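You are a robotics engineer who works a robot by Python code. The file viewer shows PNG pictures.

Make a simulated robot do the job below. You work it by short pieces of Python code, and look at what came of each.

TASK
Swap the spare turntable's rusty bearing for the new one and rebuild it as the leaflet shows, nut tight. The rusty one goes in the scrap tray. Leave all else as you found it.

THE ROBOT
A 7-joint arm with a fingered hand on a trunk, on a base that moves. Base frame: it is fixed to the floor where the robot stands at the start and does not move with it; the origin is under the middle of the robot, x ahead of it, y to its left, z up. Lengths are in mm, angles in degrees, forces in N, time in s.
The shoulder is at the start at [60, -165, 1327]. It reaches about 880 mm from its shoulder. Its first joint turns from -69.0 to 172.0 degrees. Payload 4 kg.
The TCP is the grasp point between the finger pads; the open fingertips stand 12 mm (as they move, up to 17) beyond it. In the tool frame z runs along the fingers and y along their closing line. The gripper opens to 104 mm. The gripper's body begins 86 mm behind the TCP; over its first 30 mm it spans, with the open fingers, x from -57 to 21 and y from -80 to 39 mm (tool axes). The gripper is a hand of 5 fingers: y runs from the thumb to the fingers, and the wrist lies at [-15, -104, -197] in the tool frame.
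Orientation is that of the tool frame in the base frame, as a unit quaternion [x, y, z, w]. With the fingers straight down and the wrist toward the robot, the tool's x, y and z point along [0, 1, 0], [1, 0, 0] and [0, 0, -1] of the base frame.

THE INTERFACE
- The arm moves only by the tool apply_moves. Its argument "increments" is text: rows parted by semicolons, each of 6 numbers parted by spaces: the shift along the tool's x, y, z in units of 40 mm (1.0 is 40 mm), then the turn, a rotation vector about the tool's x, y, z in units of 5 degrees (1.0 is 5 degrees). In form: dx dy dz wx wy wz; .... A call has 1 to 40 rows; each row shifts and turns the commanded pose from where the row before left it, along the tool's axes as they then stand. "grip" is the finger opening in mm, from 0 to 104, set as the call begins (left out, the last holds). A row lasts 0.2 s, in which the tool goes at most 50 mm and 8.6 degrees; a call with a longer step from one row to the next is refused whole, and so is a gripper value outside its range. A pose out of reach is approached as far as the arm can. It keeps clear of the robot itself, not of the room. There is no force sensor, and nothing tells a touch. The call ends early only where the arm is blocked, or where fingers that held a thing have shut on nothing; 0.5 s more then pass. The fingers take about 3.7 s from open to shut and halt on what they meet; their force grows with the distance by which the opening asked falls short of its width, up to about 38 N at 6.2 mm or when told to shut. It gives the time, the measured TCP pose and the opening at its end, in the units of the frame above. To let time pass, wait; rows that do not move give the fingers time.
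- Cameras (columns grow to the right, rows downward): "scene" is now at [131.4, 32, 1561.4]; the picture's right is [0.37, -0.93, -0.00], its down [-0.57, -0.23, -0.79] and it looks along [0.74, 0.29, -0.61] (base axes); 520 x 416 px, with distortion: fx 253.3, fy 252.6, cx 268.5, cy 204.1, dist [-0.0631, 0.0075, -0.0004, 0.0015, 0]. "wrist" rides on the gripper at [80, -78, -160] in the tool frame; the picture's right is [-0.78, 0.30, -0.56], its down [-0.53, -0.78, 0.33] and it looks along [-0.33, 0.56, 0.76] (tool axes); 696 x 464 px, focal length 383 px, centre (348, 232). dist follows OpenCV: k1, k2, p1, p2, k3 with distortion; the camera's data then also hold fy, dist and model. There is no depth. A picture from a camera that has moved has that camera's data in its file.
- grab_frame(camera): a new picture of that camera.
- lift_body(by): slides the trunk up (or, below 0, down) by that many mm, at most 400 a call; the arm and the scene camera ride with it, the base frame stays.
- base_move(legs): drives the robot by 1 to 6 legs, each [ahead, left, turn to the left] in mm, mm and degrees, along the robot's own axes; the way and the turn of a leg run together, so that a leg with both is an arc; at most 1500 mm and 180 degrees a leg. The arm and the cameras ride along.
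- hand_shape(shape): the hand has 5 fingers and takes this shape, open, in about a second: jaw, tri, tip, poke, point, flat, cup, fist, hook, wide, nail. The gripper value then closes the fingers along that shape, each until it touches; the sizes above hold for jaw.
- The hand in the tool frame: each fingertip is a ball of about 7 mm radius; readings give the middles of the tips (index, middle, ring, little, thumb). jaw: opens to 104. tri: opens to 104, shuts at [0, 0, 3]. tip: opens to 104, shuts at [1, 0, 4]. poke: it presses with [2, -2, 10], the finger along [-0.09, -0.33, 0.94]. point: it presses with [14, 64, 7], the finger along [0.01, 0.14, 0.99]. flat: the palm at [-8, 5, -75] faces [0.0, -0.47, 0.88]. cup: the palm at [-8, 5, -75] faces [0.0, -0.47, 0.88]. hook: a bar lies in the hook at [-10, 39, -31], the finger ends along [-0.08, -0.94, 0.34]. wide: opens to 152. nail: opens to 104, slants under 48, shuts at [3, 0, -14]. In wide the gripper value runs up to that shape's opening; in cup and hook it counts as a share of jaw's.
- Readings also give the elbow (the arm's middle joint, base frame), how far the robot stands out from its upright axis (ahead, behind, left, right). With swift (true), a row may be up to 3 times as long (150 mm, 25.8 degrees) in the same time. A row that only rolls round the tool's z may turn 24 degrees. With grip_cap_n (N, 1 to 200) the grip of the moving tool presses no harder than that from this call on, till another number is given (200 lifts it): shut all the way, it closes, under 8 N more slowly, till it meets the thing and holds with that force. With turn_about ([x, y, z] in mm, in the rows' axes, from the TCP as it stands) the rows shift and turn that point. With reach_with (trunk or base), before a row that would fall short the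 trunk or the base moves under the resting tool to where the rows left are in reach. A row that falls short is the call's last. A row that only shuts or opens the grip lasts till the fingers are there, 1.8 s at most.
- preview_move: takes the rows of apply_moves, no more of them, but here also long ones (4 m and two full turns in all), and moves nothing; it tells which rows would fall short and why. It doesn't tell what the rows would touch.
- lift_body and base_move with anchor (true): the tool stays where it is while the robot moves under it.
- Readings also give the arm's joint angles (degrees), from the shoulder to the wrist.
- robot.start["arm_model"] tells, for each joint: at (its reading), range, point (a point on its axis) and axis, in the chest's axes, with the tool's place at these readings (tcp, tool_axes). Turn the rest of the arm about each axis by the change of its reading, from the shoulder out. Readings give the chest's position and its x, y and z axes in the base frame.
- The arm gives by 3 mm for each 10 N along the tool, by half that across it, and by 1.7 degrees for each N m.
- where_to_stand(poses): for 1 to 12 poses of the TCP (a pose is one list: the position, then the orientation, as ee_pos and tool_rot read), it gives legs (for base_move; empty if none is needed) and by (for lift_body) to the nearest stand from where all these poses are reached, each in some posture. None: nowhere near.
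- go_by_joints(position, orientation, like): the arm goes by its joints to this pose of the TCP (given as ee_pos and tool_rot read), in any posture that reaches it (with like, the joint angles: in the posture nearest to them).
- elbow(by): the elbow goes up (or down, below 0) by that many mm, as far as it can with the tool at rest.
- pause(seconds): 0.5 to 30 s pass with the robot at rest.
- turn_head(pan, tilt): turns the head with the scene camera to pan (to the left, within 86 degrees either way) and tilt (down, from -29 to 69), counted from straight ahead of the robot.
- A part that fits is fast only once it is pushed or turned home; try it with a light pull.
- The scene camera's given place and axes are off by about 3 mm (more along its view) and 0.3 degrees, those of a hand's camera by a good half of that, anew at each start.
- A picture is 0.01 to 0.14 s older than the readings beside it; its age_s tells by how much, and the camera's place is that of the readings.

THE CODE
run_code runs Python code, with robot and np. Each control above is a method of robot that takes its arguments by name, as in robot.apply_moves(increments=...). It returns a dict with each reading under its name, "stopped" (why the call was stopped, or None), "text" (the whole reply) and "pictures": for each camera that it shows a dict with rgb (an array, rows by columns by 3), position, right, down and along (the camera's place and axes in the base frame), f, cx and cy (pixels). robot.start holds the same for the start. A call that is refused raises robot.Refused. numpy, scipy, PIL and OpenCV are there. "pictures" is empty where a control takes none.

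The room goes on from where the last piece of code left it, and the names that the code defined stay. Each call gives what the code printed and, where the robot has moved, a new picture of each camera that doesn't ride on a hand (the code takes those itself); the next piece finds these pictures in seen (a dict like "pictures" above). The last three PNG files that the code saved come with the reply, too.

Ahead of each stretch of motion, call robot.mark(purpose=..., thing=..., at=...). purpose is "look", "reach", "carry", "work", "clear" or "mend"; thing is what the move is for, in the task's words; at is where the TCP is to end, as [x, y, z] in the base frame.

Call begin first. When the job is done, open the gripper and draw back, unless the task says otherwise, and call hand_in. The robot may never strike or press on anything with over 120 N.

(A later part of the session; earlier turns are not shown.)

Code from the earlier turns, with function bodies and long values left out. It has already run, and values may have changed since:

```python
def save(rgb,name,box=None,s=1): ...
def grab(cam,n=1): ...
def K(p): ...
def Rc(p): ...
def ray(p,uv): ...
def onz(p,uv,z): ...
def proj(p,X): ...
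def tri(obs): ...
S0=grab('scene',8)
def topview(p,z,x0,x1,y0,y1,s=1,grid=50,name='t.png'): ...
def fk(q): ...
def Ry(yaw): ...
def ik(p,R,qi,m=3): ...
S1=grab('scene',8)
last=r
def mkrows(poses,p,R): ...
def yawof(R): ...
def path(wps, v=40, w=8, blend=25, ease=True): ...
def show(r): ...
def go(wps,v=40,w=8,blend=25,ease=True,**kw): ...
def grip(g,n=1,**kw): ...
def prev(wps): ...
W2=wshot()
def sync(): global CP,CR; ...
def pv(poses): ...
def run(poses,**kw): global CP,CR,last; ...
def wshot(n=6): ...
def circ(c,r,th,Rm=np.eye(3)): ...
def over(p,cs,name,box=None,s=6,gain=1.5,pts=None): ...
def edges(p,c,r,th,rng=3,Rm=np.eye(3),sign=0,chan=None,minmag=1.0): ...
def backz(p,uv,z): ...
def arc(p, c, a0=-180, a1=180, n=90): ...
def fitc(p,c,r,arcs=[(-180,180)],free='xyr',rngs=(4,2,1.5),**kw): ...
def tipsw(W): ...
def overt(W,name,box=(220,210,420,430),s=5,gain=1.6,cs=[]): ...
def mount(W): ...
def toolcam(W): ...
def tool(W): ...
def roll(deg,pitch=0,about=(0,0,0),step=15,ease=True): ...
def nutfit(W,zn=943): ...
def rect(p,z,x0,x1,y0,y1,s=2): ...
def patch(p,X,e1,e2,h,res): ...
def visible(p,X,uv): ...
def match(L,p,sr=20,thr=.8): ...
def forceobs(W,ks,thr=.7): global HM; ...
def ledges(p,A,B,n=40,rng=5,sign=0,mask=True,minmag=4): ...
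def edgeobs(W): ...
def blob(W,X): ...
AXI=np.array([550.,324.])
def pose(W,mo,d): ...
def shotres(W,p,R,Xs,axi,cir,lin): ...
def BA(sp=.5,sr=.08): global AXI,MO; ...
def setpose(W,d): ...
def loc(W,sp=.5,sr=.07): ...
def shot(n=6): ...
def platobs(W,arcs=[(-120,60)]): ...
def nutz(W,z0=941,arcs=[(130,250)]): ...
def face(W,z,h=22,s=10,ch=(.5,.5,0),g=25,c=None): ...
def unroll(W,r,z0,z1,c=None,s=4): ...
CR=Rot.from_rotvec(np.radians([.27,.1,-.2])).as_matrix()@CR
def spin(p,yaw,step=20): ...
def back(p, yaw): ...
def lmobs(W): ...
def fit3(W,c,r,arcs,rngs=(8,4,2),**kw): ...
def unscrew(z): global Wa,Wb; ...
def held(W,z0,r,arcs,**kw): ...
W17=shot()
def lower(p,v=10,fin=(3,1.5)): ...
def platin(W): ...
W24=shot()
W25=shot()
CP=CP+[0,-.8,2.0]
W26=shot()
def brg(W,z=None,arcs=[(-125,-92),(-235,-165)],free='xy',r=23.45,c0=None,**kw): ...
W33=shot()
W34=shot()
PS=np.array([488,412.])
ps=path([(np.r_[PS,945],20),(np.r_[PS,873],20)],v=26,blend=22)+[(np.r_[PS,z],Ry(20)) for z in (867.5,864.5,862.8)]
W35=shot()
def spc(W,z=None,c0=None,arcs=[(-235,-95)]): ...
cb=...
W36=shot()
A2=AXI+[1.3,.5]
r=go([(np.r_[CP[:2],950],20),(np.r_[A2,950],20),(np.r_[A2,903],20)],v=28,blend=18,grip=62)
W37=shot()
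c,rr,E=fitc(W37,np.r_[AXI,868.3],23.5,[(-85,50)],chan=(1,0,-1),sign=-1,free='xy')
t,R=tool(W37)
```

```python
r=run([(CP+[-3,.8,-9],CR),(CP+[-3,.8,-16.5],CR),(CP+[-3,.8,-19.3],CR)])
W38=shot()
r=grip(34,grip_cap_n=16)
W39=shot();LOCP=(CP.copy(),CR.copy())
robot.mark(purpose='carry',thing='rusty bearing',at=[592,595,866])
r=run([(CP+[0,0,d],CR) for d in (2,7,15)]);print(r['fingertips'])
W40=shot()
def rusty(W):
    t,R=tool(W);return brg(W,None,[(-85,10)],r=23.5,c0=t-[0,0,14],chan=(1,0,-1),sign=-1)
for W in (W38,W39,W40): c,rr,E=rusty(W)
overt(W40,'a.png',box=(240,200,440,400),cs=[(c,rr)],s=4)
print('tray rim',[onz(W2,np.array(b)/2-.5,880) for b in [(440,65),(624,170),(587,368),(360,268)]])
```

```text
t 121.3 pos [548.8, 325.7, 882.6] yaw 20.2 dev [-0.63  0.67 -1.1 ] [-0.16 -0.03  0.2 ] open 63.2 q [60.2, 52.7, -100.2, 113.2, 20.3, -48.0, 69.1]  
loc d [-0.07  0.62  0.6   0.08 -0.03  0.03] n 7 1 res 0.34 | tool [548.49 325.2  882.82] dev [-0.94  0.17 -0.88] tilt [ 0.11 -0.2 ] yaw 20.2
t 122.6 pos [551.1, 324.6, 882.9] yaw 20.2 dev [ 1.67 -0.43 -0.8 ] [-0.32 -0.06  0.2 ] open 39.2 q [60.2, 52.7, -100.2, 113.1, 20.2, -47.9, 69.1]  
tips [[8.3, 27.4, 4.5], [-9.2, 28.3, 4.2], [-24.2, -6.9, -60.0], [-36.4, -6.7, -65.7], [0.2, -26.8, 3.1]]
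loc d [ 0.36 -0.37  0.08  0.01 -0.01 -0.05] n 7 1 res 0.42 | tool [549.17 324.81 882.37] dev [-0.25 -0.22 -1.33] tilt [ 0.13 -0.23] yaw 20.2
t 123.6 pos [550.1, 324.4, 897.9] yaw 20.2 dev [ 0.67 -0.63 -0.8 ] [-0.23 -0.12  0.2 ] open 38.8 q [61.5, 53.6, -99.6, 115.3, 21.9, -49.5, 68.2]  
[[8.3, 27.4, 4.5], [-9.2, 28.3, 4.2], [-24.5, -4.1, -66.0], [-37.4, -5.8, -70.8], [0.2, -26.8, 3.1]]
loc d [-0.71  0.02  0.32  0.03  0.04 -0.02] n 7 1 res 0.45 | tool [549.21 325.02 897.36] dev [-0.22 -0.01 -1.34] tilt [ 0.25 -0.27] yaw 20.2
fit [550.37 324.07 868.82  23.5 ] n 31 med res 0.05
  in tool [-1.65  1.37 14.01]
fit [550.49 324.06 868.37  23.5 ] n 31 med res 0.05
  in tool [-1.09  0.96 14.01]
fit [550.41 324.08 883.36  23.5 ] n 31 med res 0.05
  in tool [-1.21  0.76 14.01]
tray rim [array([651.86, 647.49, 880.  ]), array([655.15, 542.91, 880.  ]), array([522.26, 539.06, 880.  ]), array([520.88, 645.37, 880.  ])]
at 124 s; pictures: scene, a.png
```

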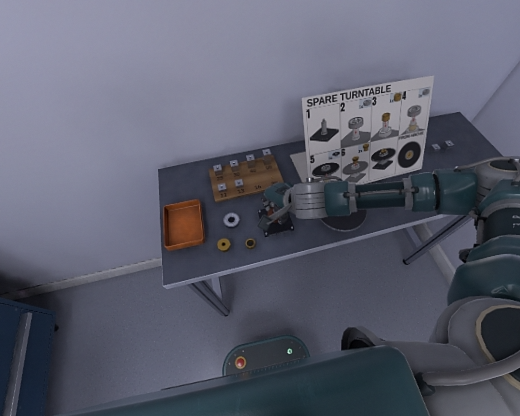

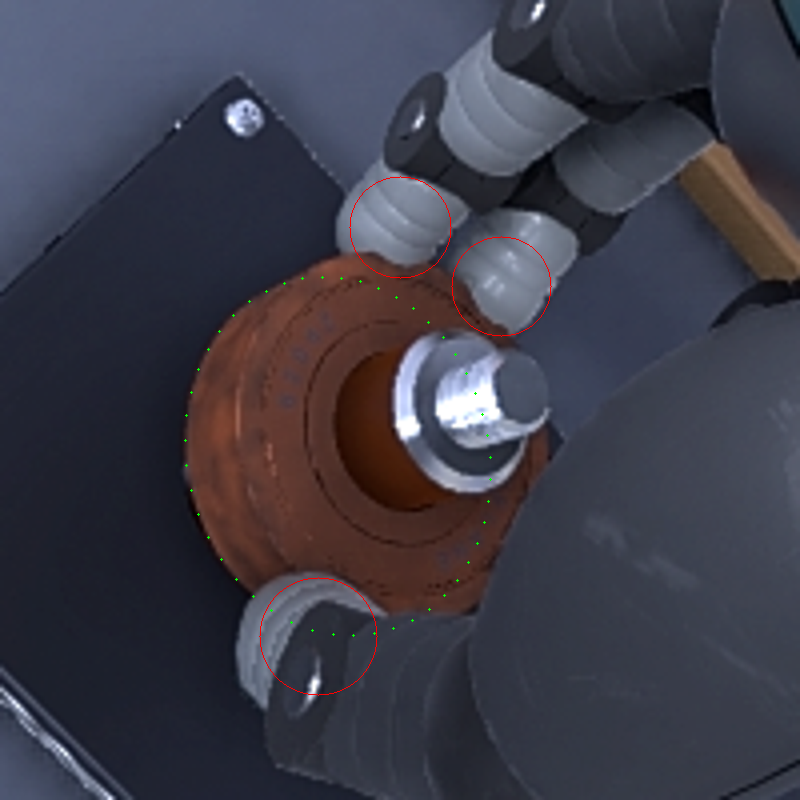

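```python
def chain(*segs):
    # segs: functions that give poses from the running end pose
    global CP,CR
    p0,R0_=CP,CR;out=[]
    try:
        for s in segs:
            out+=s();CP,CR=out[-1]
    finally: CP,CR=p0,R0_
    return out
PTR=np.array([587,595.])
ps=chain(lambda:[(CP+[0,0,d],CR) for d in (5,14,24,34,44,52)],
         lambda:path([(np.r_[PTR,945],10),(np.r_[PTR,877],10)],v=32,blend=25),
         lambda:[(np.r_[PTR,z],CR) for z in (871.5,868.5,866.5)])
r=run(ps)
W41=shot();c,rr,E=rusty(W41)
save(W41['rgb'],'w.png',s=2)
save(np.hstack([W40['rgb'][220:380,260:420],W41['rgb'][220:380,260:420]])*1.4,'a.png',s=4)
```

```text
t 128.0 pos [586.4, 595.0, 867.4] yaw 10.6 dev [-0.6  0.   0.9] [-0.29 -0.35  0.55] open 38.6 q [59.2, 5.5, -98.6, 83.6, 21.4, -69.7, 84.8]  
loc d [0. 0. 0. 0. 0. 0.] n 0 0 res 0.00 | tool [585.31 594.26 867.53] dev [-1.69 -0.74  1.03] tilt [ 0.47 -0.46] yaw 10.6
Traceback (most recent call last):
  File "code45", line 5, in brg
    c,rr,E=fitc(W,c0,r,arcs,free=free,**kw);print('  in tool',(c-t)@R);return c,rr,E
           ~~~~^^^^^^^^^^^^^^^^^^^^^^^^^^^^
  File "code13", line 30, in fitc
    s=least_squares(f,v[idx],loss='soft_l1',f_scale=.15);v[idx]=s.x
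  File "code13", line 29, in f
    u=v.copy();u[idx]=x;X=backz(p,E,u[2]);return np.linalg.norm(X[:,:2]-u[:2],axis=1)-u[3]
                          ~~~~~^^^^^^^^^^
  File "code13", line 18, in backz
    k,d=K(p);x=cv2.undistortPoints(np.array(uv,float).reshape(-1,1,2),k,d)[:,0]
               ~~~~~~~~~~~~~~~~~~~^^^^^^^^^^^^^^^^^^^^^^^^^^^^^^^^^^^^^^^^
cv2.error: OpenCV(4.12.0) /io/opencv/modules/calib3d/src/undistort.dispatch.cpp:347: error: (-215:Assertion failed) CV_IS_MAT(_src) && CV_IS_MAT(_dst) && (_src->rows == 1 || _src->cols == 1) && (_dst->rows == 1 || _dst->cols == 1) && _src->cols + _src->rows - 1 == _dst->rows + _dst->cols - 1 && (CV_MAT_TYPE(_src->type) == CV_32FC2 || CV_MAT_TYPE(_src->type) == CV_64FC2) && (CV_MAT_TYPE(_dst->type) == CV_32FC2 || CV_MAT_TYPE(_dst->type) == CV_64FC2) in function 'cvUndistortPointsInternal'
at 128 s; pictures: scene
```

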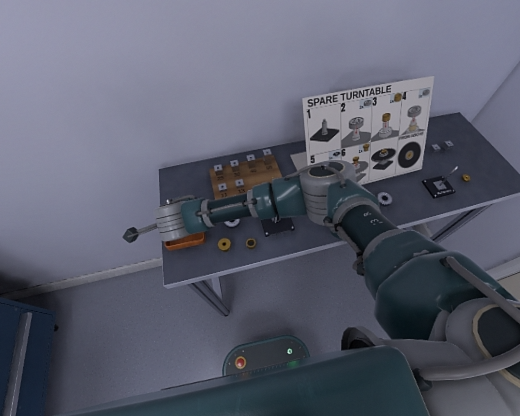

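```python
save(W41['rgb'],'w.png',s=1.5)
save(np.clip(np.hstack([W40['rgb'][220:380,260:420],W41['rgb'][220:380,260:420]])*1.4,0,255),'a.png',s=4)
for W in (W24,W25,W26):
    print(proj(W,[552,-28,864]))
over(W24,[(np.array([552,-28,864.]),23.5)],'b.png',box=(380,400,520,464),s=8)
print(onz(S0,(320+205/9-.5,280+330/9-.5),869),onz(S1,(290+662/7-.5,65+928/7-.5),869),last['elbow'])
```

```text
[[452.65 473.65]]
[[467.93 476.22]]
[[469.66 477.67]]
b.png box (380, 400, 520, 464) s 8
[552.09 -27.66 869.  ] [555.34 -30.21 869.  ] [432.5, 256.6, 1149.2]
at 128 s; pictures: w.png, a.png, b.png
```

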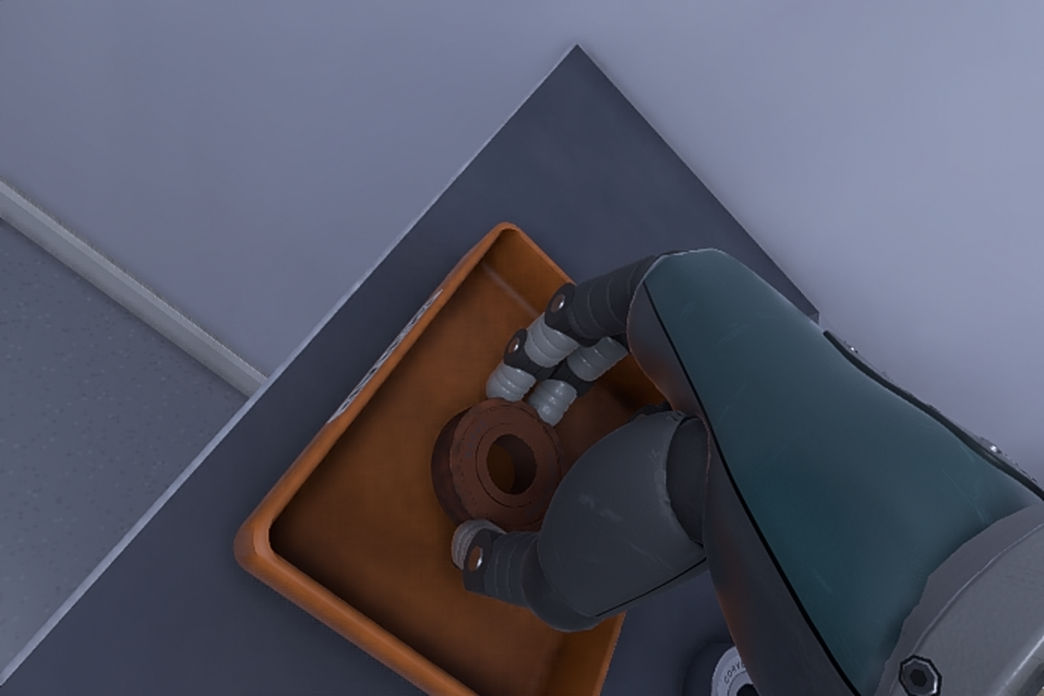

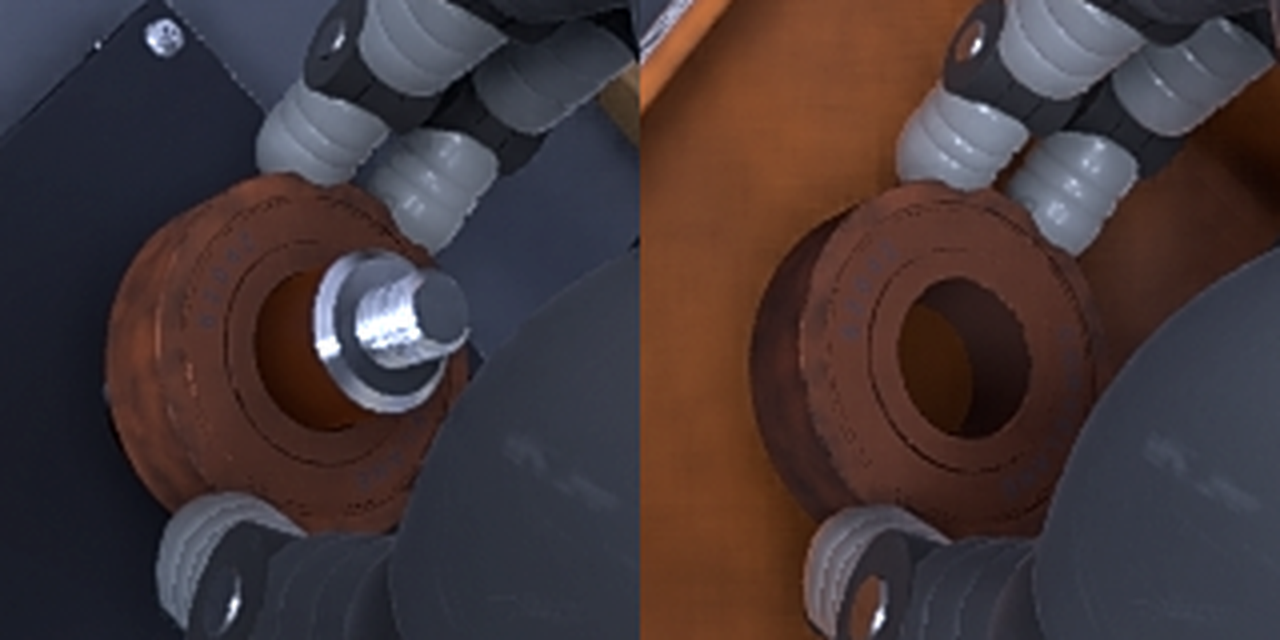

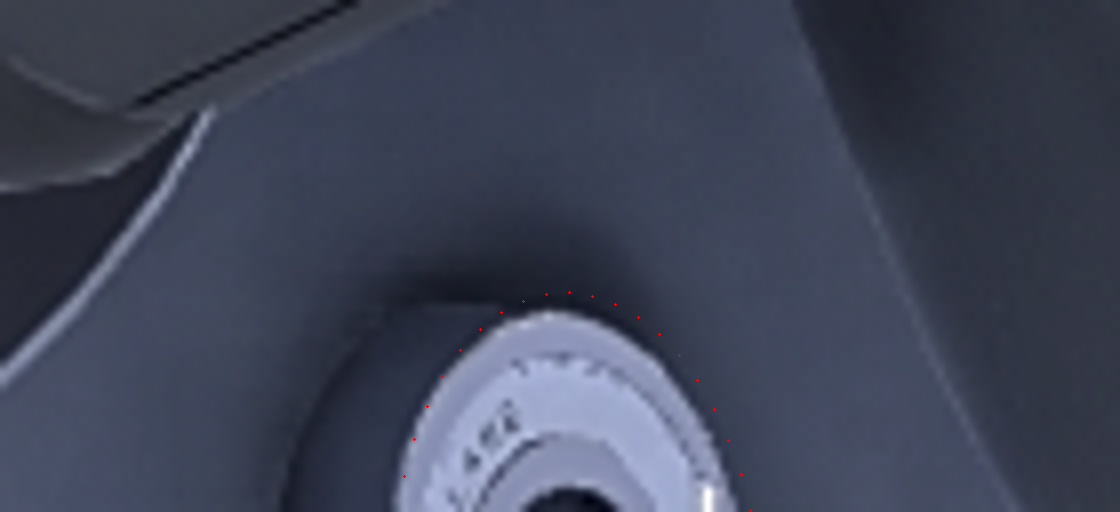

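```python
robot.mark(purpose='clear',thing='rusty bearing',at=[587,595,950])
r=grip(55)
W42=shot();save(W42['rgb'],'b.png')
NB=np.array([550,-28.5])
robot.mark(purpose='reach',thing='new bearing',at=[550,-28,864])
ps=path([(np.r_[CP[:2],960],10),((545,300,965),0),(np.r_[NB,955],-15),(np.r_[NB,890],-15)],v=42,blend=28)
ch=np.array(last['chest position']);q=np.array(last['joint angles'])
for p_,R_ in ps: q,e=ik(p_-ch,R_,q,0)
print(q,e,fk(q)[2][3]+ch)
r=run(ps,grip=62)
W43=shot();t,R=tool(W43)
c,rr,E=brg(W43,None,[(-265,-95)],c0=np.r_[NB,863.5],rngs=(8,4,2),sign=-1,free='xyr');print(c-t)
over(W43,[(c,rr),(c-[0,0,14],23.5)],'a.png',pts=E);save(W43['rgb'],'w.png',s=1.5)
```

```text
t 129.5 pos [585.7, 594.4, 866.7] yaw 10.0 dev [-1.3 -0.6  0.2] [-0.29 -0.35 -0.02] open 57.0 q [58.9, 5.5, -98.5, 83.4, 21.2, -69.8, 85.2]  
tips [[8.6, 35.3, 3.3], [-9.1, 36.0, 3.1], [-25.1, -5.6, -55.8], [-37.4, -7.3, -63.8], [-0.2, -36.9, 3.7]]
loc d [0. 0. 0. 0. 0. 0.] n 0 0 res 0.00 | tool [585.53 594.14 865.39] dev [-1.47 -0.86 -1.11] tilt [ 0.37 -0.3 ] yaw 10.0
[ 59.77  81.73 -99.47  93.87  35.76 -25.23  68.1 ] 0.023083313355117364 [ 201.56  -63.2  1290.19]
t 134.2 pos [552.6, -28.0, 890.4] yaw -14.9 dev [2.6 0.5 0.4] [-0.13 -0.39  0.14] open 61.5 q [59.6, 81.5, -98.4, 94.3, 35.4, -26.2, 67.9]  
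loc d [-0.39  0.07 -0.72  0.06  0.05 -0.03] n 8 0 res 0.28 | tool [551.13 -28.8  891.35] dev [ 1.13 -0.3   1.35] tilt [ 0.15 -0.09] yaw -14.8
fit [549.6  -29.24 863.5   23.27] n 56 med res 0.09
  in tool [-0.8  -1.45 27.84]
[ -1.53  -0.44 -27.85]
a.png box (211, 234, 411, 404) s 6
at 134 s; pictures: scene, b.png, a.png, w.png
```

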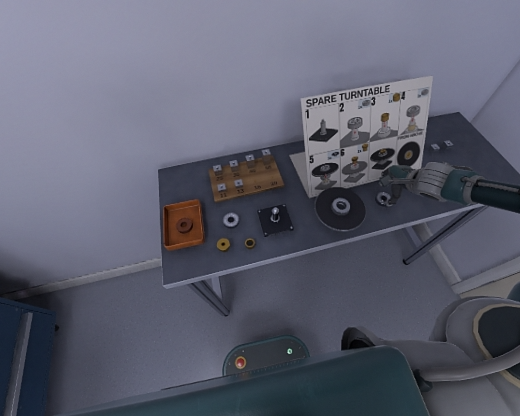

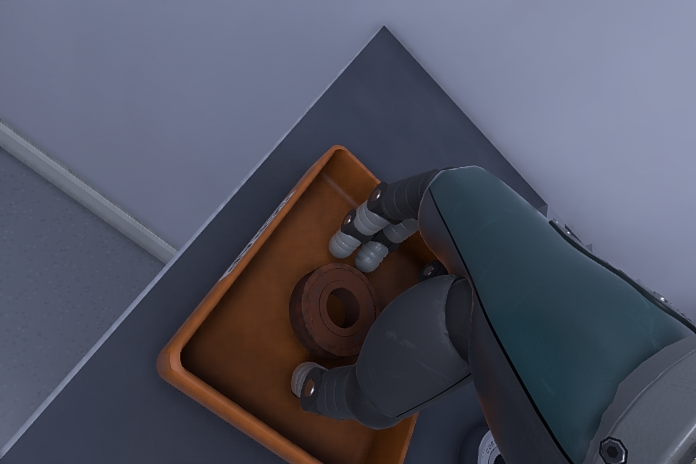

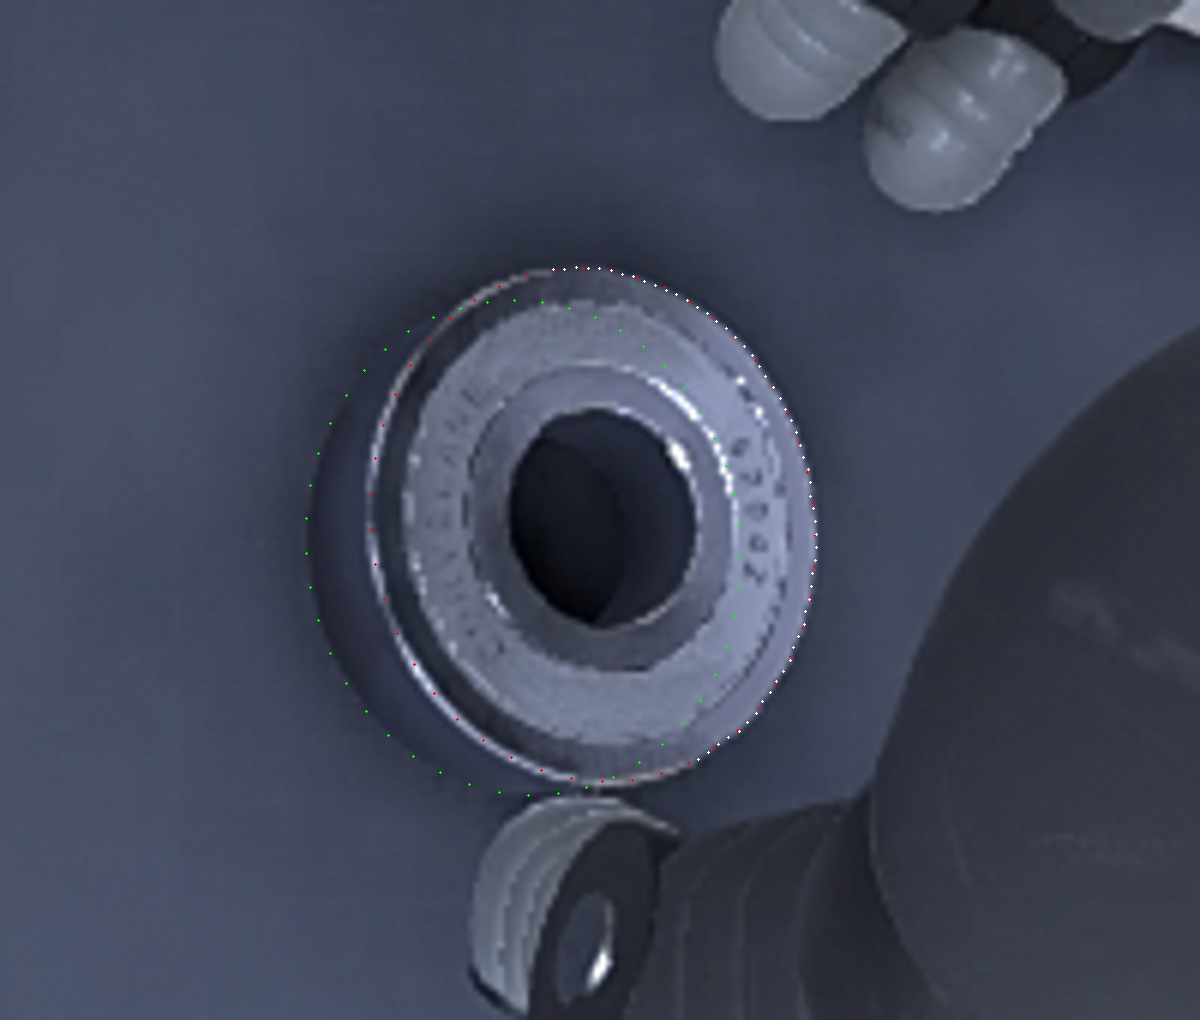

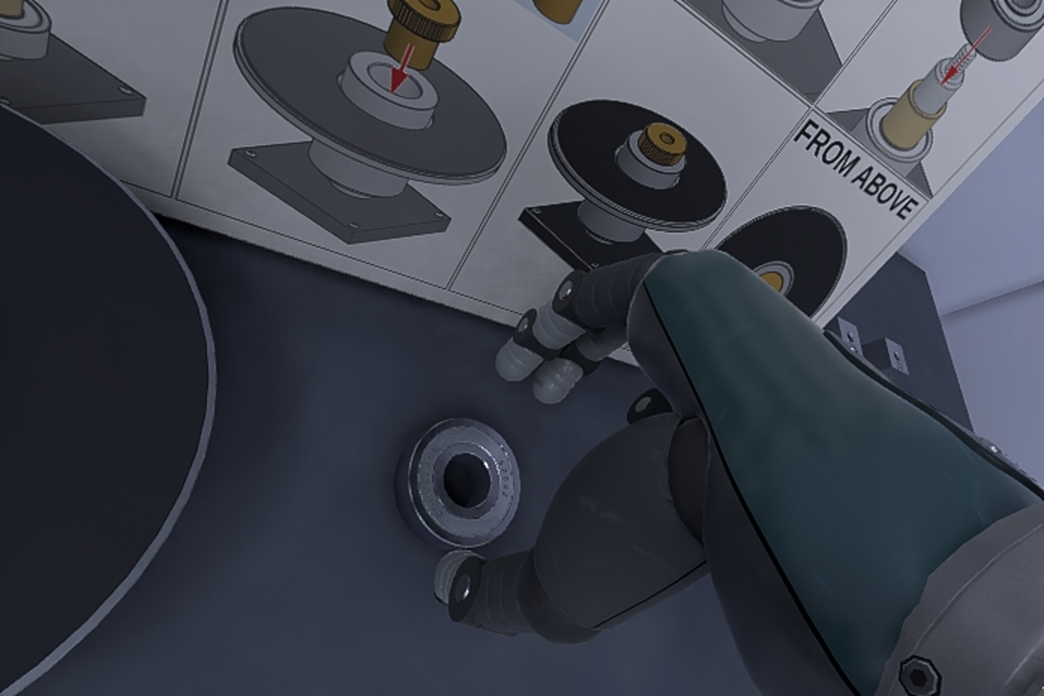

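```python
r=run([(CP+[-1.6,-.4,-d],CR) for d in (10,20,26,28.4)])
W44=shot();brg(W44,None,[(-235,-92)],sign=-1,free='xyz')
r=grip(34,grip_cap_n=16)
W45=shot();brg(W45)
robot.mark(purpose='carry',thing='new bearing',at=[551,324,882])
ps=chain(lambda:[(CP+[0,0,d],CR) for d in (4,14)],
   lambda:path([(np.r_[CP[:2],955],-10),(np.r_[AXI,955],20),(np.r_[AXI,940],20)],v=36,blend=15))
r=run(ps)
W46=shot();c,rr,E=brg(W46)
over(W46,[(c,rr),(c-[0,0,14],23.5),(np.r_[AXI,909],9.7),(np.r_[AXI,920],4),(np.r_[AXI,868],12.5),(c,10.2)],'a.png',pts=E);save(W46['rgb'],'w.png',s=1.5)
```

```text
t 135.4 pos [550.5, -30.4, 862.0] yaw -15.0 dev [ 2.1 -1.5  0.4] [-0.11 -0.23  0.05] open 61.5 q [55.4, 78.7, -97.8, 90.5, 29.7, -23.6, 73.7]  
loc d [ 0.03  0.13 -0.91  0.06  0.07  0.01] n 5 0 res 0.33 | tool [549.79 -30.36 862.54] dev [ 1.39 -1.46  0.94] tilt [ 0.25 -0.09] yaw -14.9
fit [549.38 -28.55 863.84  23.45] n 41 med res 0.06
  in tool [ 1.65 -0.85 -1.3 ]
t 137.5 pos [549.9, -30.5, 864.1] yaw -14.9 dev [ 1.5 -1.6  2.5] [-0.11 -0.23  0.14] open 40.3 q [55.4, 78.9, -97.8, 90.7, 29.8, -23.5, 73.6]  
tips [[8.8, 27.9, 4.1], [-8.6, 27.6, 2.9], [-25.2, -6.1, -65.0], [-36.8, -6.1, -69.0], [0.4, -26.6, 2.9]]
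loc d [ 0.11  0.14 -0.    0.02 -0.01 -0.  ] n 5 0 res 0.56 | tool [549.03 -31.35 863.09] dev [ 0.63 -2.45  1.49] tilt [ 0.2  -0.14] yaw -14.9
fit [550.86 -31.33 863.09  23.45] n 29 med res 0.12
  in tool [0.5  1.76 0.01]
t 141.3 pos [553.3, 321.2, 940.1] yaw 20.3 dev [ 2.17 -2.53  0.1 ] [-0.25  0.04  0.27] open 39.5 q [65.2, 56.0, -96.8, 119.2, 29.5, -52.4, 63.4]  
loc d [-0.37  0.6   0.67  0.08 -0.02  0.01] n 8 2 res 0.36 | tool [553.13 321.78 940.34] dev [ 2.   -1.94  0.34] tilt [-0.05 -0.24] yaw 20.4
fit [554.07 322.83 940.34  23.45] n 29 med res 0.06
  in tool [ 0.65  1.25 -0.01]
a.png box (238, 219, 438, 389) s 6
at 141 s; pictures: scene, a.png, w.png
```

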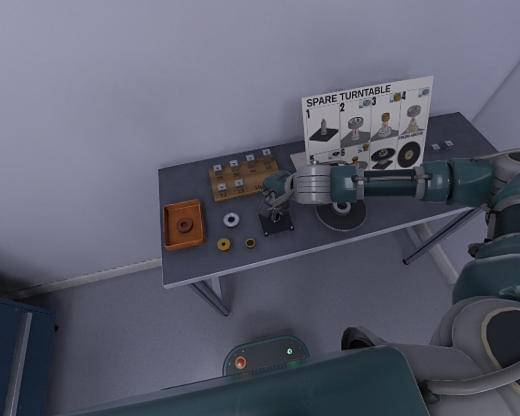

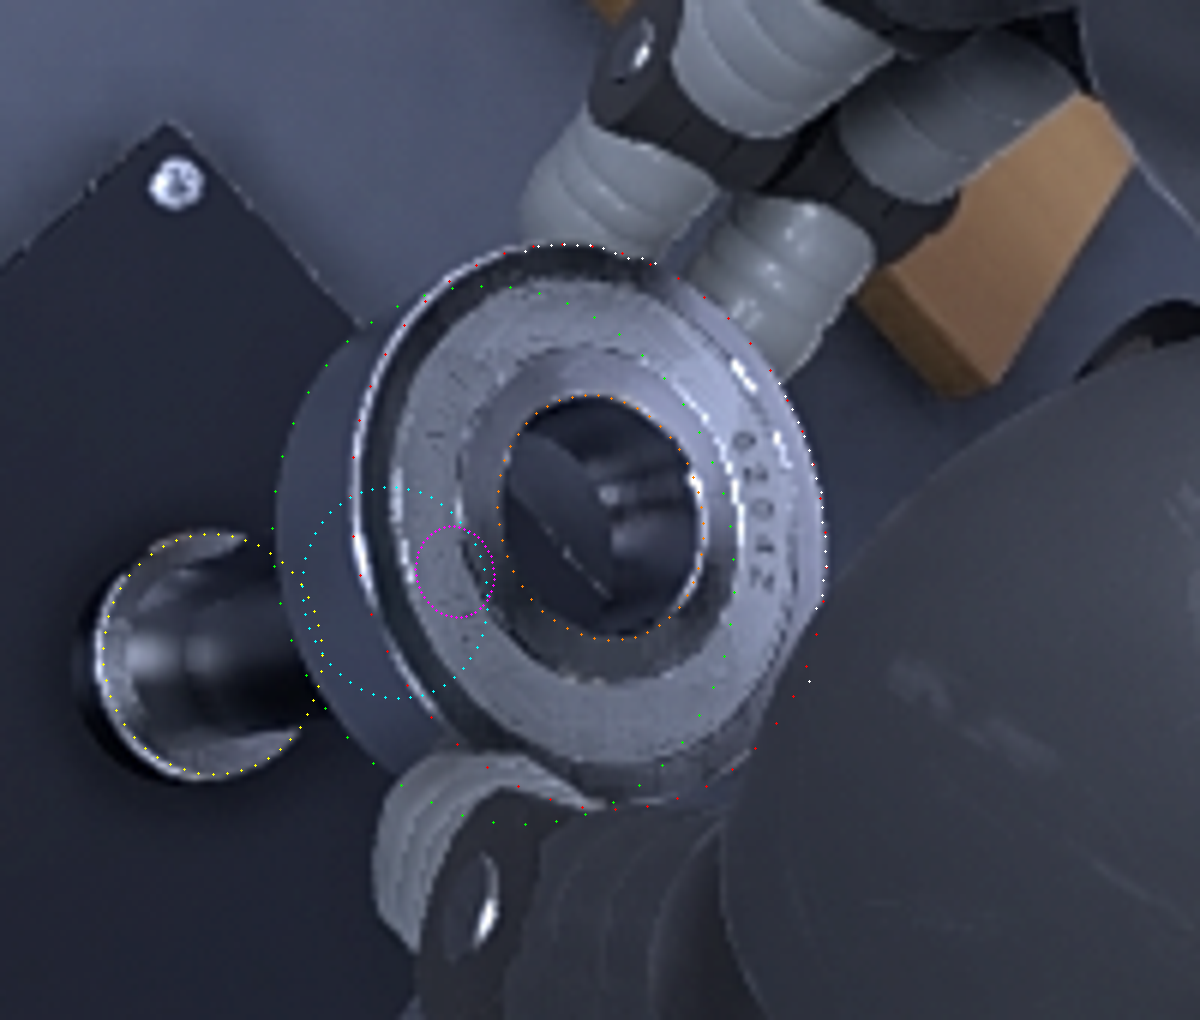

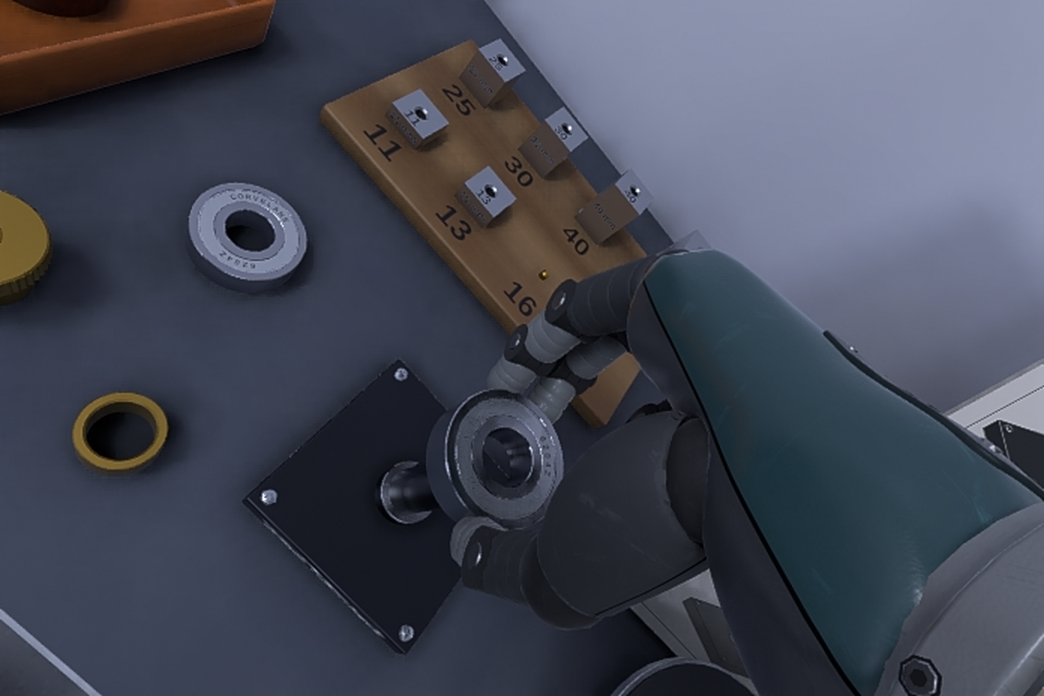

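```python
r=run([(CP+[-2.2,.8,-d],CR) for d in (4,10,14.3)])
W47=shot();c,rr,E=brg(W47);cb,_,E2=brg(W47,None,[(-75,15)],c0=c-[0,0,13.3],r=23.5,sign=-1)
over(W47,[(c,rr),(cb,23.5),(np.r_[AXI,909],9.7),(np.r_[AXI,920],4),(np.r_[AXI,868],13),(c,10.2)],'a.png',pts=np.r_[E,E2])
```

```text
t 142.4 pos [550.2, 323.7, 925.9] yaw 20.4 dev [ 1.27 -0.83  0.2 ] [-0.25  0.04  0.36] open 39.5 q [63.0, 55.5, -96.9, 118.3, 26.9, -51.5, 64.5]  
loc d [ 0.05  0.45  0.58  0.07 -0.05 -0.01] n 8 2 res 0.31 | tool [549.37 322.77 925.26] dev [ 0.45 -1.76 -0.44] tilt [-0.05 -0.14] yaw 20.5
fit [550.11 323.96 925.26  23.45] n 29 med res 0.10
  in tool [ 0.85  1.11 -0.  ]
fit [549.46 323.79 911.96  23.5 ] n 25 med res 0.21
  in tool [ 0.95  0.46 13.3 ]
a.png box (237, 219, 437, 389) s 6
at 142 s; pictures: scene, a.png
```

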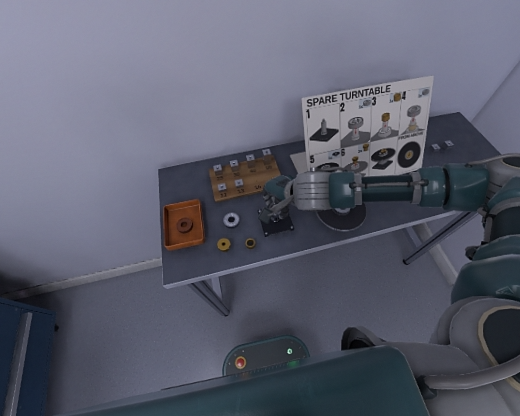

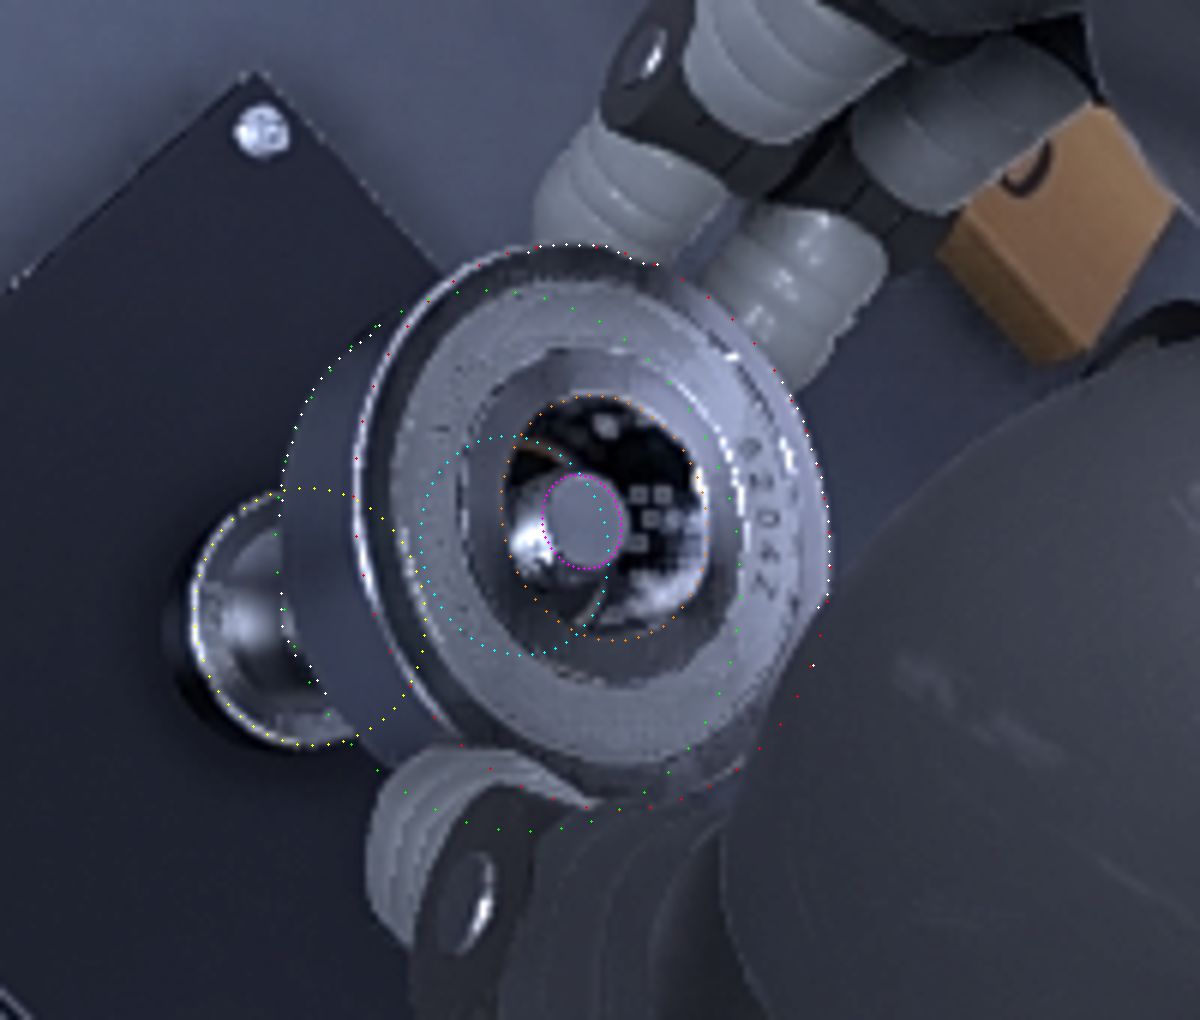

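```python
r=run([(CP+[.8,-.1,-d],CR) for d in (.8,3,6,10)])
W48=shot();c,rr,E=brg(W48);cb,_,E2=brg(W48,None,[(-75,15)],c0=c-[0,0,13.3],r=23.5,sign=-1)
over(W48,[(c,rr),(cb,23.5),(np.r_[AXI,909],9.7),(np.r_[AXI,920],4),(np.r_[AXI,868],13),(c,10.2)],'a.png',s=4)
```

```text
t 143.4 pos [550.2, 323.0, 915.0] yaw 20.3 dev [ 0.47 -1.43 -0.7 ] [-0.25  0.04  0.27] open 39.1 q [61.8, 54.8, -97.0, 117.0, 25.4, -50.9, 65.0]  
loc d [-0.34  0.79  0.04  0.1   0.02  0.04] n 8 1 res 0.46 | tool [550.07 323.17 915.49] dev [ 0.35 -1.25 -0.21] tilt [-0.07 -0.24] yaw 20.4
fit [551.26 323.44 915.49  23.45] n 32 med res 0.12
  in tool [-0.17  1.2  -0.  ]
fit [549.3  322.73 902.19  23.5 ] n 25 med res 0.17
  in tool [-0.1  -0.84 13.3 ]
a.png box (239, 220, 439, 390) s 4
at 143 s; pictures: scene, a.png
```

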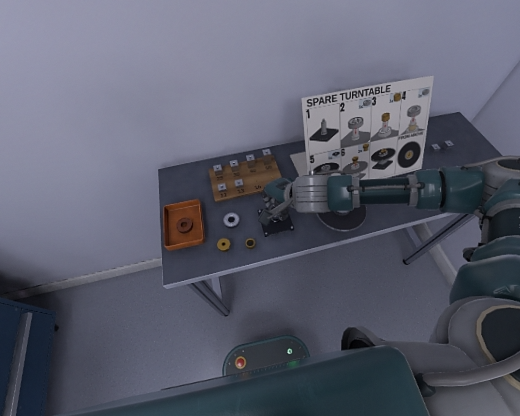

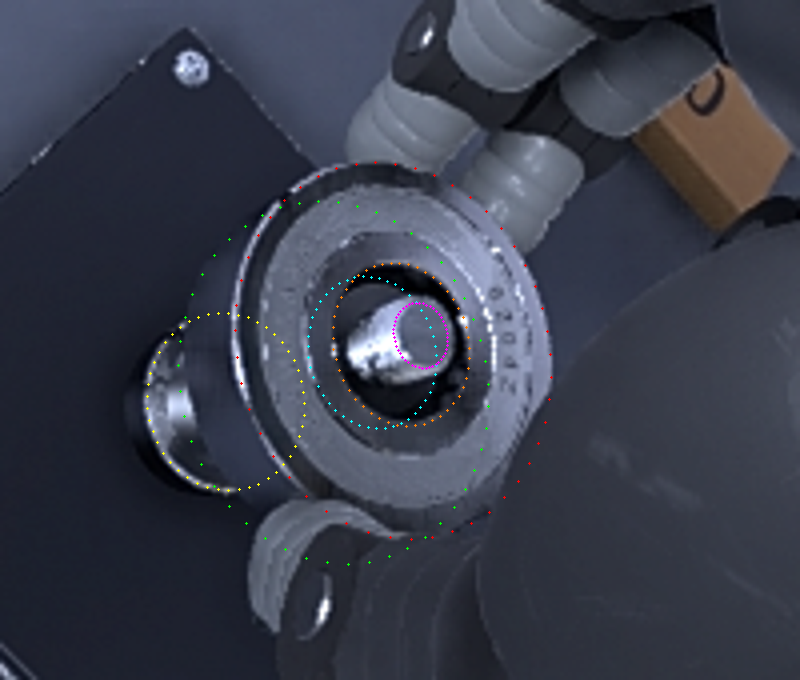

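```python
r=run(lower(np.r_[CP[:2]+[0,.3],880.0],v=7,fin=(3,2)))
W49=shot();c,rr,E=brg(W49);brg(W49,c0=np.r_[AXI,882],free='z')
over(W49,[(np.r_[AXI,882],23.45),(np.r_[AXI,868.3],23.5),(np.r_[AXI,909],9.7),(np.r_[AXI,920],4)],'a.png',s=5)
```

```text
t 145.2 pos [551.7, 321.8, 880.2] yaw 20.3 dev [ 1.97 -2.93  0.2 ] [-0.23 -0.12  0.27] open 39.1 q [58.6, 52.8, -98.5, 112.8, 20.5, -47.8, 67.6]  
loc d [-0.22  0.02  0.1   0.03  0.01 -0.01] n 7 1 res 0.35 | tool [549.76 323.4  880.82] dev [ 0.04 -1.33  0.82] tilt [-0.03 -0.25] yaw 20.3
fit [549.47 325.49 880.82  23.45] n 23 med res 0.32
  in tool [ 2.06  0.45 -0.01]
fit [551.13 323.73 880.7   23.45] n 26 med res 0.27
  in tool [-0.17  1.39  0.12]
a.png box (240, 219, 440, 389) s 5
at 145 s; pictures: scene, a.png
```

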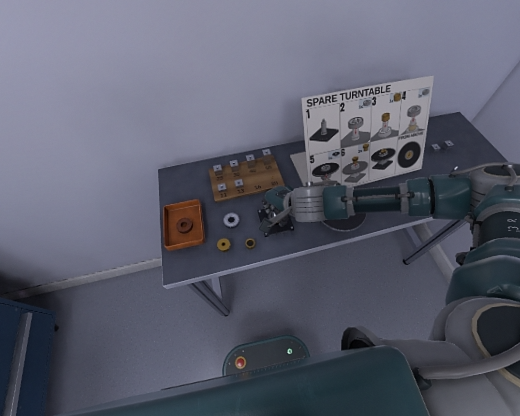

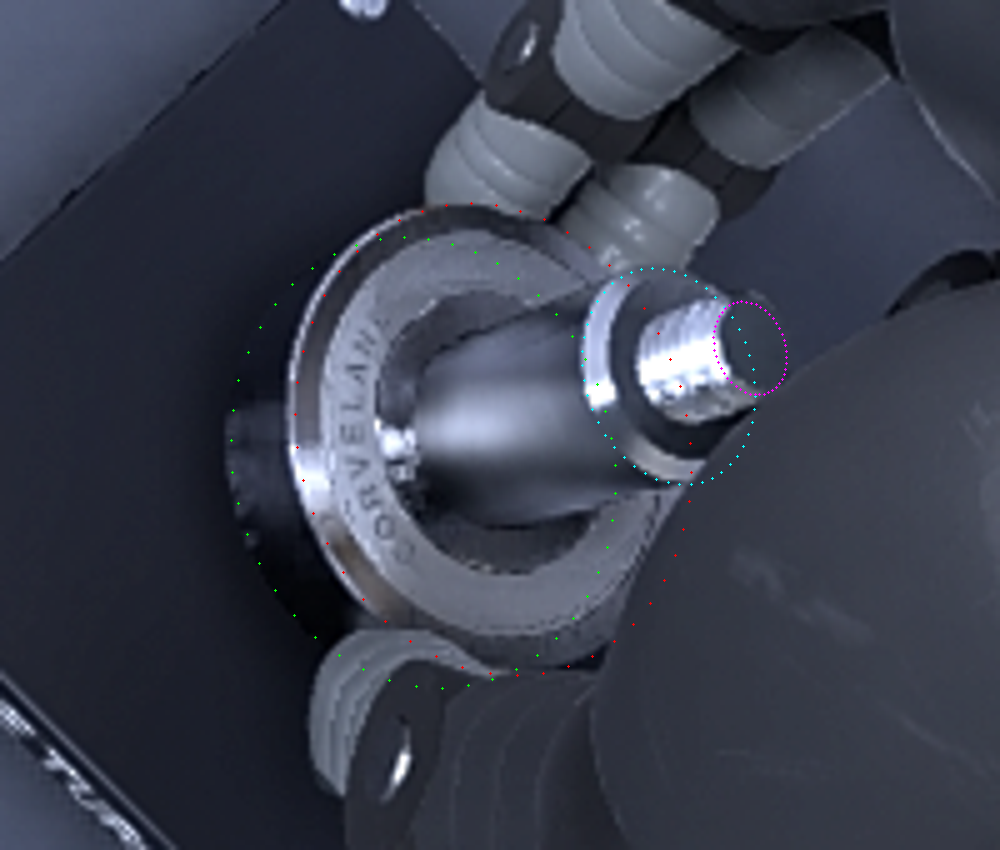

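```python
robot.mark(purpose='clear',thing='new bearing',at=[551,324,945])
r=grip(56)
W50=shot()
robot.mark(purpose='reach',thing='spacer',at=[489,411,864])
P=np.array([488.5,412.3])
ps=chain(lambda:[(CP+[0,0,d],CR) for d in (8,30)],lambda:path([(np.r_[CP[:2],950],20),(np.r_[P,945],20),(np.r_[P,885],20)],v=30,blend=15,ease=False))
r=run(ps[:-1]+[((ps[-1][0]+[0,0,8]),ps[-1][1]),ps[-1]])
W51=shot();t,R=tool(W51);c,cb=spc(W51,c0=np.r_[489.7,411,864.3],arcs=[(-265,-95)]);print(c-t)
over(W51,[(c,13.5),(cb,13.5)],'a.png',s=4)
```

```text
t 146.7 pos [550.0, 322.2, 879.8] yaw 20.3 dev [ 0.27 -2.53 -0.2 ] [-0.25  0.04  0.27] open 55.9 q [58.6, 52.8, -98.5, 112.7, 20.6, -47.7, 67.6]  
tips [[9.2, 34.9, 3.7], [-9.4, 35.2, 3.9], [-25.2, -5.4, -56.6], [-37.3, -7.3, -64.0], [0.0, -35.6, 2.6]]
loc d [-0.44  0.82 -0.3   0.05  0.06  0.07] n 6 1 res 0.32 | tool [548.5  323.49 879.72] dev [-1.23 -1.23 -0.28] tilt [-0.1  -0.15] yaw 20.4
t 149.4 pos [487.2, 409.4, 884.4] yaw 20.3 dev [-1.3 -2.9 -0.6] [-0.25  0.04  0.27] open 55.9 q [54.6, 42.2, -100.0, 120.6, 11.9, -64.8, 78.0]  
loc d [-0.54 -0.38 -0.   -0.03  0.03 -0.02] n 3 9 res 0.11 | tool [486.7  410.91 884.07] dev [-1.8  -1.39 -0.93] tilt [-0.09 -0.2 ] yaw 20.4
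fit [489.61 411.21 864.3   13.5 ] n 56 med res 0.06
  in tool [-0.68  2.89 19.76]
fit [489.33 411.12 849.8   13.5 ] n 30 med res 0.05
  in tool [-0.62  2.64 34.26]
[  2.91   0.3  -19.77]
a.png box (221, 224, 421, 394) s 4
at 149 s; pictures: scene, a.png
```

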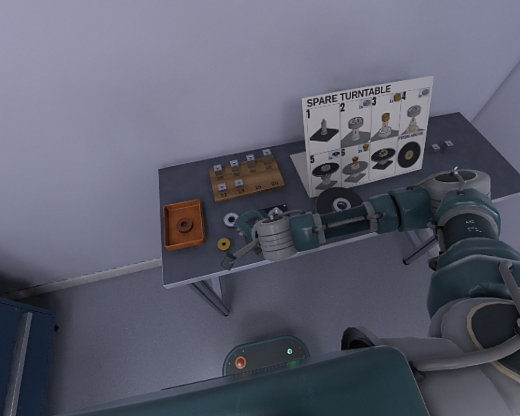

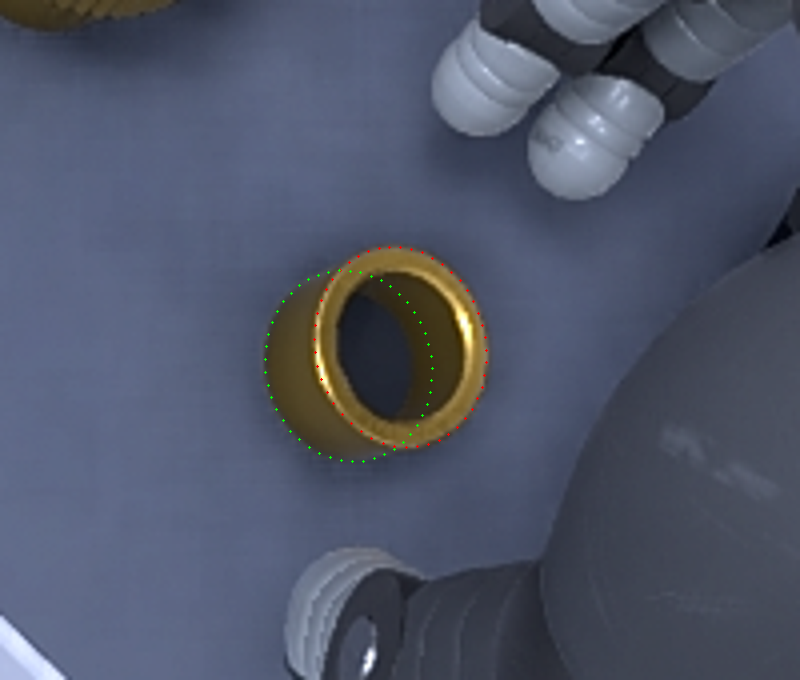

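```python
r=run([(CP+[1.4,0,-d],CR) for d in (7,14,18.5,20.5)],grip=40)
W52=shot();spc(W52,z=864.3)
r=grip(14,grip_cap_n=10)
W53=shot();t,R=tool(W53);spc(W53,z=864.3);spc(W53)
robot.mark(purpose='carry',thing='spacer',at=[551,324,897])
A2=AXI+[-1.2,.8]
ps=chain(lambda:[(CP+[0,0,d],CR) for d in (4,14)],
   lambda:path([(np.r_[CP[:2],952],20),(np.r_[A2,952],20),(np.r_[A2,940],20)],v=30,blend=14))
r=run(ps)
W54=shot();c,cb=spc(W54)
over(W54,[(c,13.5),(cb,13.5),(np.r_[AXI,909],9.7),(np.r_[AXI,920],4),(np.r_[AXI,882],23.45)],'a.png',s=5)
```

```text
t 150.6 pos [489.1, 410.7, 865.3] yaw 20.3 dev [-0.8 -1.6  0.8] [-0.25  0.04  0.27] open 38.5 q [52.6, 41.5, -100.2, 117.6, 9.8, -62.6, 78.3]  
loc d [-1.31 -0.27  0.17 -0.01  0.04 -0.01] n 4 8 res 0.37 | tool [488.43 410.37 865.26] dev [-1.47 -1.93  0.76] tilt [-0.21 -0.23] yaw 20.4
fit [490.07 411.02 864.3   13.5 ] n 45 med res 0.06
  in tool [0.04 1.78 0.96]
fit [489.54 411.01 849.8   13.5 ] n 30 med res 0.05
  in tool [ 0.24  1.34 15.46]
t 151.7 pos [489.1, 410.8, 865.3] yaw 20.3 dev [-0.8 -1.5  0.8] [-0.25  0.04  0.27] open 23.7 q [52.6, 41.5, -100.2, 117.6, 9.8, -62.7, 78.3]  
tips [[8.8, 17.9, 4.7], [-8.2, 17.9, 2.4], [-25.5, -7.0, -59.9], [-36.1, -7.8, -66.0], [0.3, -16.8, 1.2]]
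loc d [-1.23 -0.24  0.12 -0.01  0.04 -0.01] n 4 8 res 0.33 | tool [488.41 410.37 865.33] dev [-1.49 -1.93  0.83] tilt [-0.2  -0.23] yaw 20.4
fit [490.4  411.15 864.3   13.5 ] n 44 med res 0.07
  in tool [0.03 2.15 1.02]
fit [490.   411.23 849.8   13.5 ] n 30 med res 0.05
  in tool [ 0.29  1.87 15.53]
fit [489.65 411.48 865.33  13.5 ] n 44 med res 0.07
  in tool [ 0.61  1.55 -0.01]
fit [489.46 411.44 850.83  13.5 ] n 30 med res 0.05
  in tool [ 0.67  1.43 14.49]
t 154.3 pos [548.5, 322.8, 938.8] yaw 20.4 dev [-1.43 -1.73 -1.2 ] [-0.23 -0.12  0.36] open 23.3 q [64.4, 56.1, -96.8, 119.9, 28.1, -52.7, 64.2]  
loc d [-0.07 -0.12 -0.41 -0.02  0.04 -0.01] n 8 2 res 0.27 | tool [548.66 323.29 938.38] dev [-1.27 -1.24 -1.62] tilt [ 0.2  -0.21] yaw 20.5
fit [549.75 324.2  938.38  13.5 ] n 46 med res 0.07
  in tool [0.47 1.34 0.  ]
fit [549.35 324.04 923.88  13.5 ] n 30 med res 0.06
  in tool [ 0.53  0.89 14.5 ]
a.png box (238, 219, 438, 389) s 5
at 154 s; pictures: scene, a.png
```

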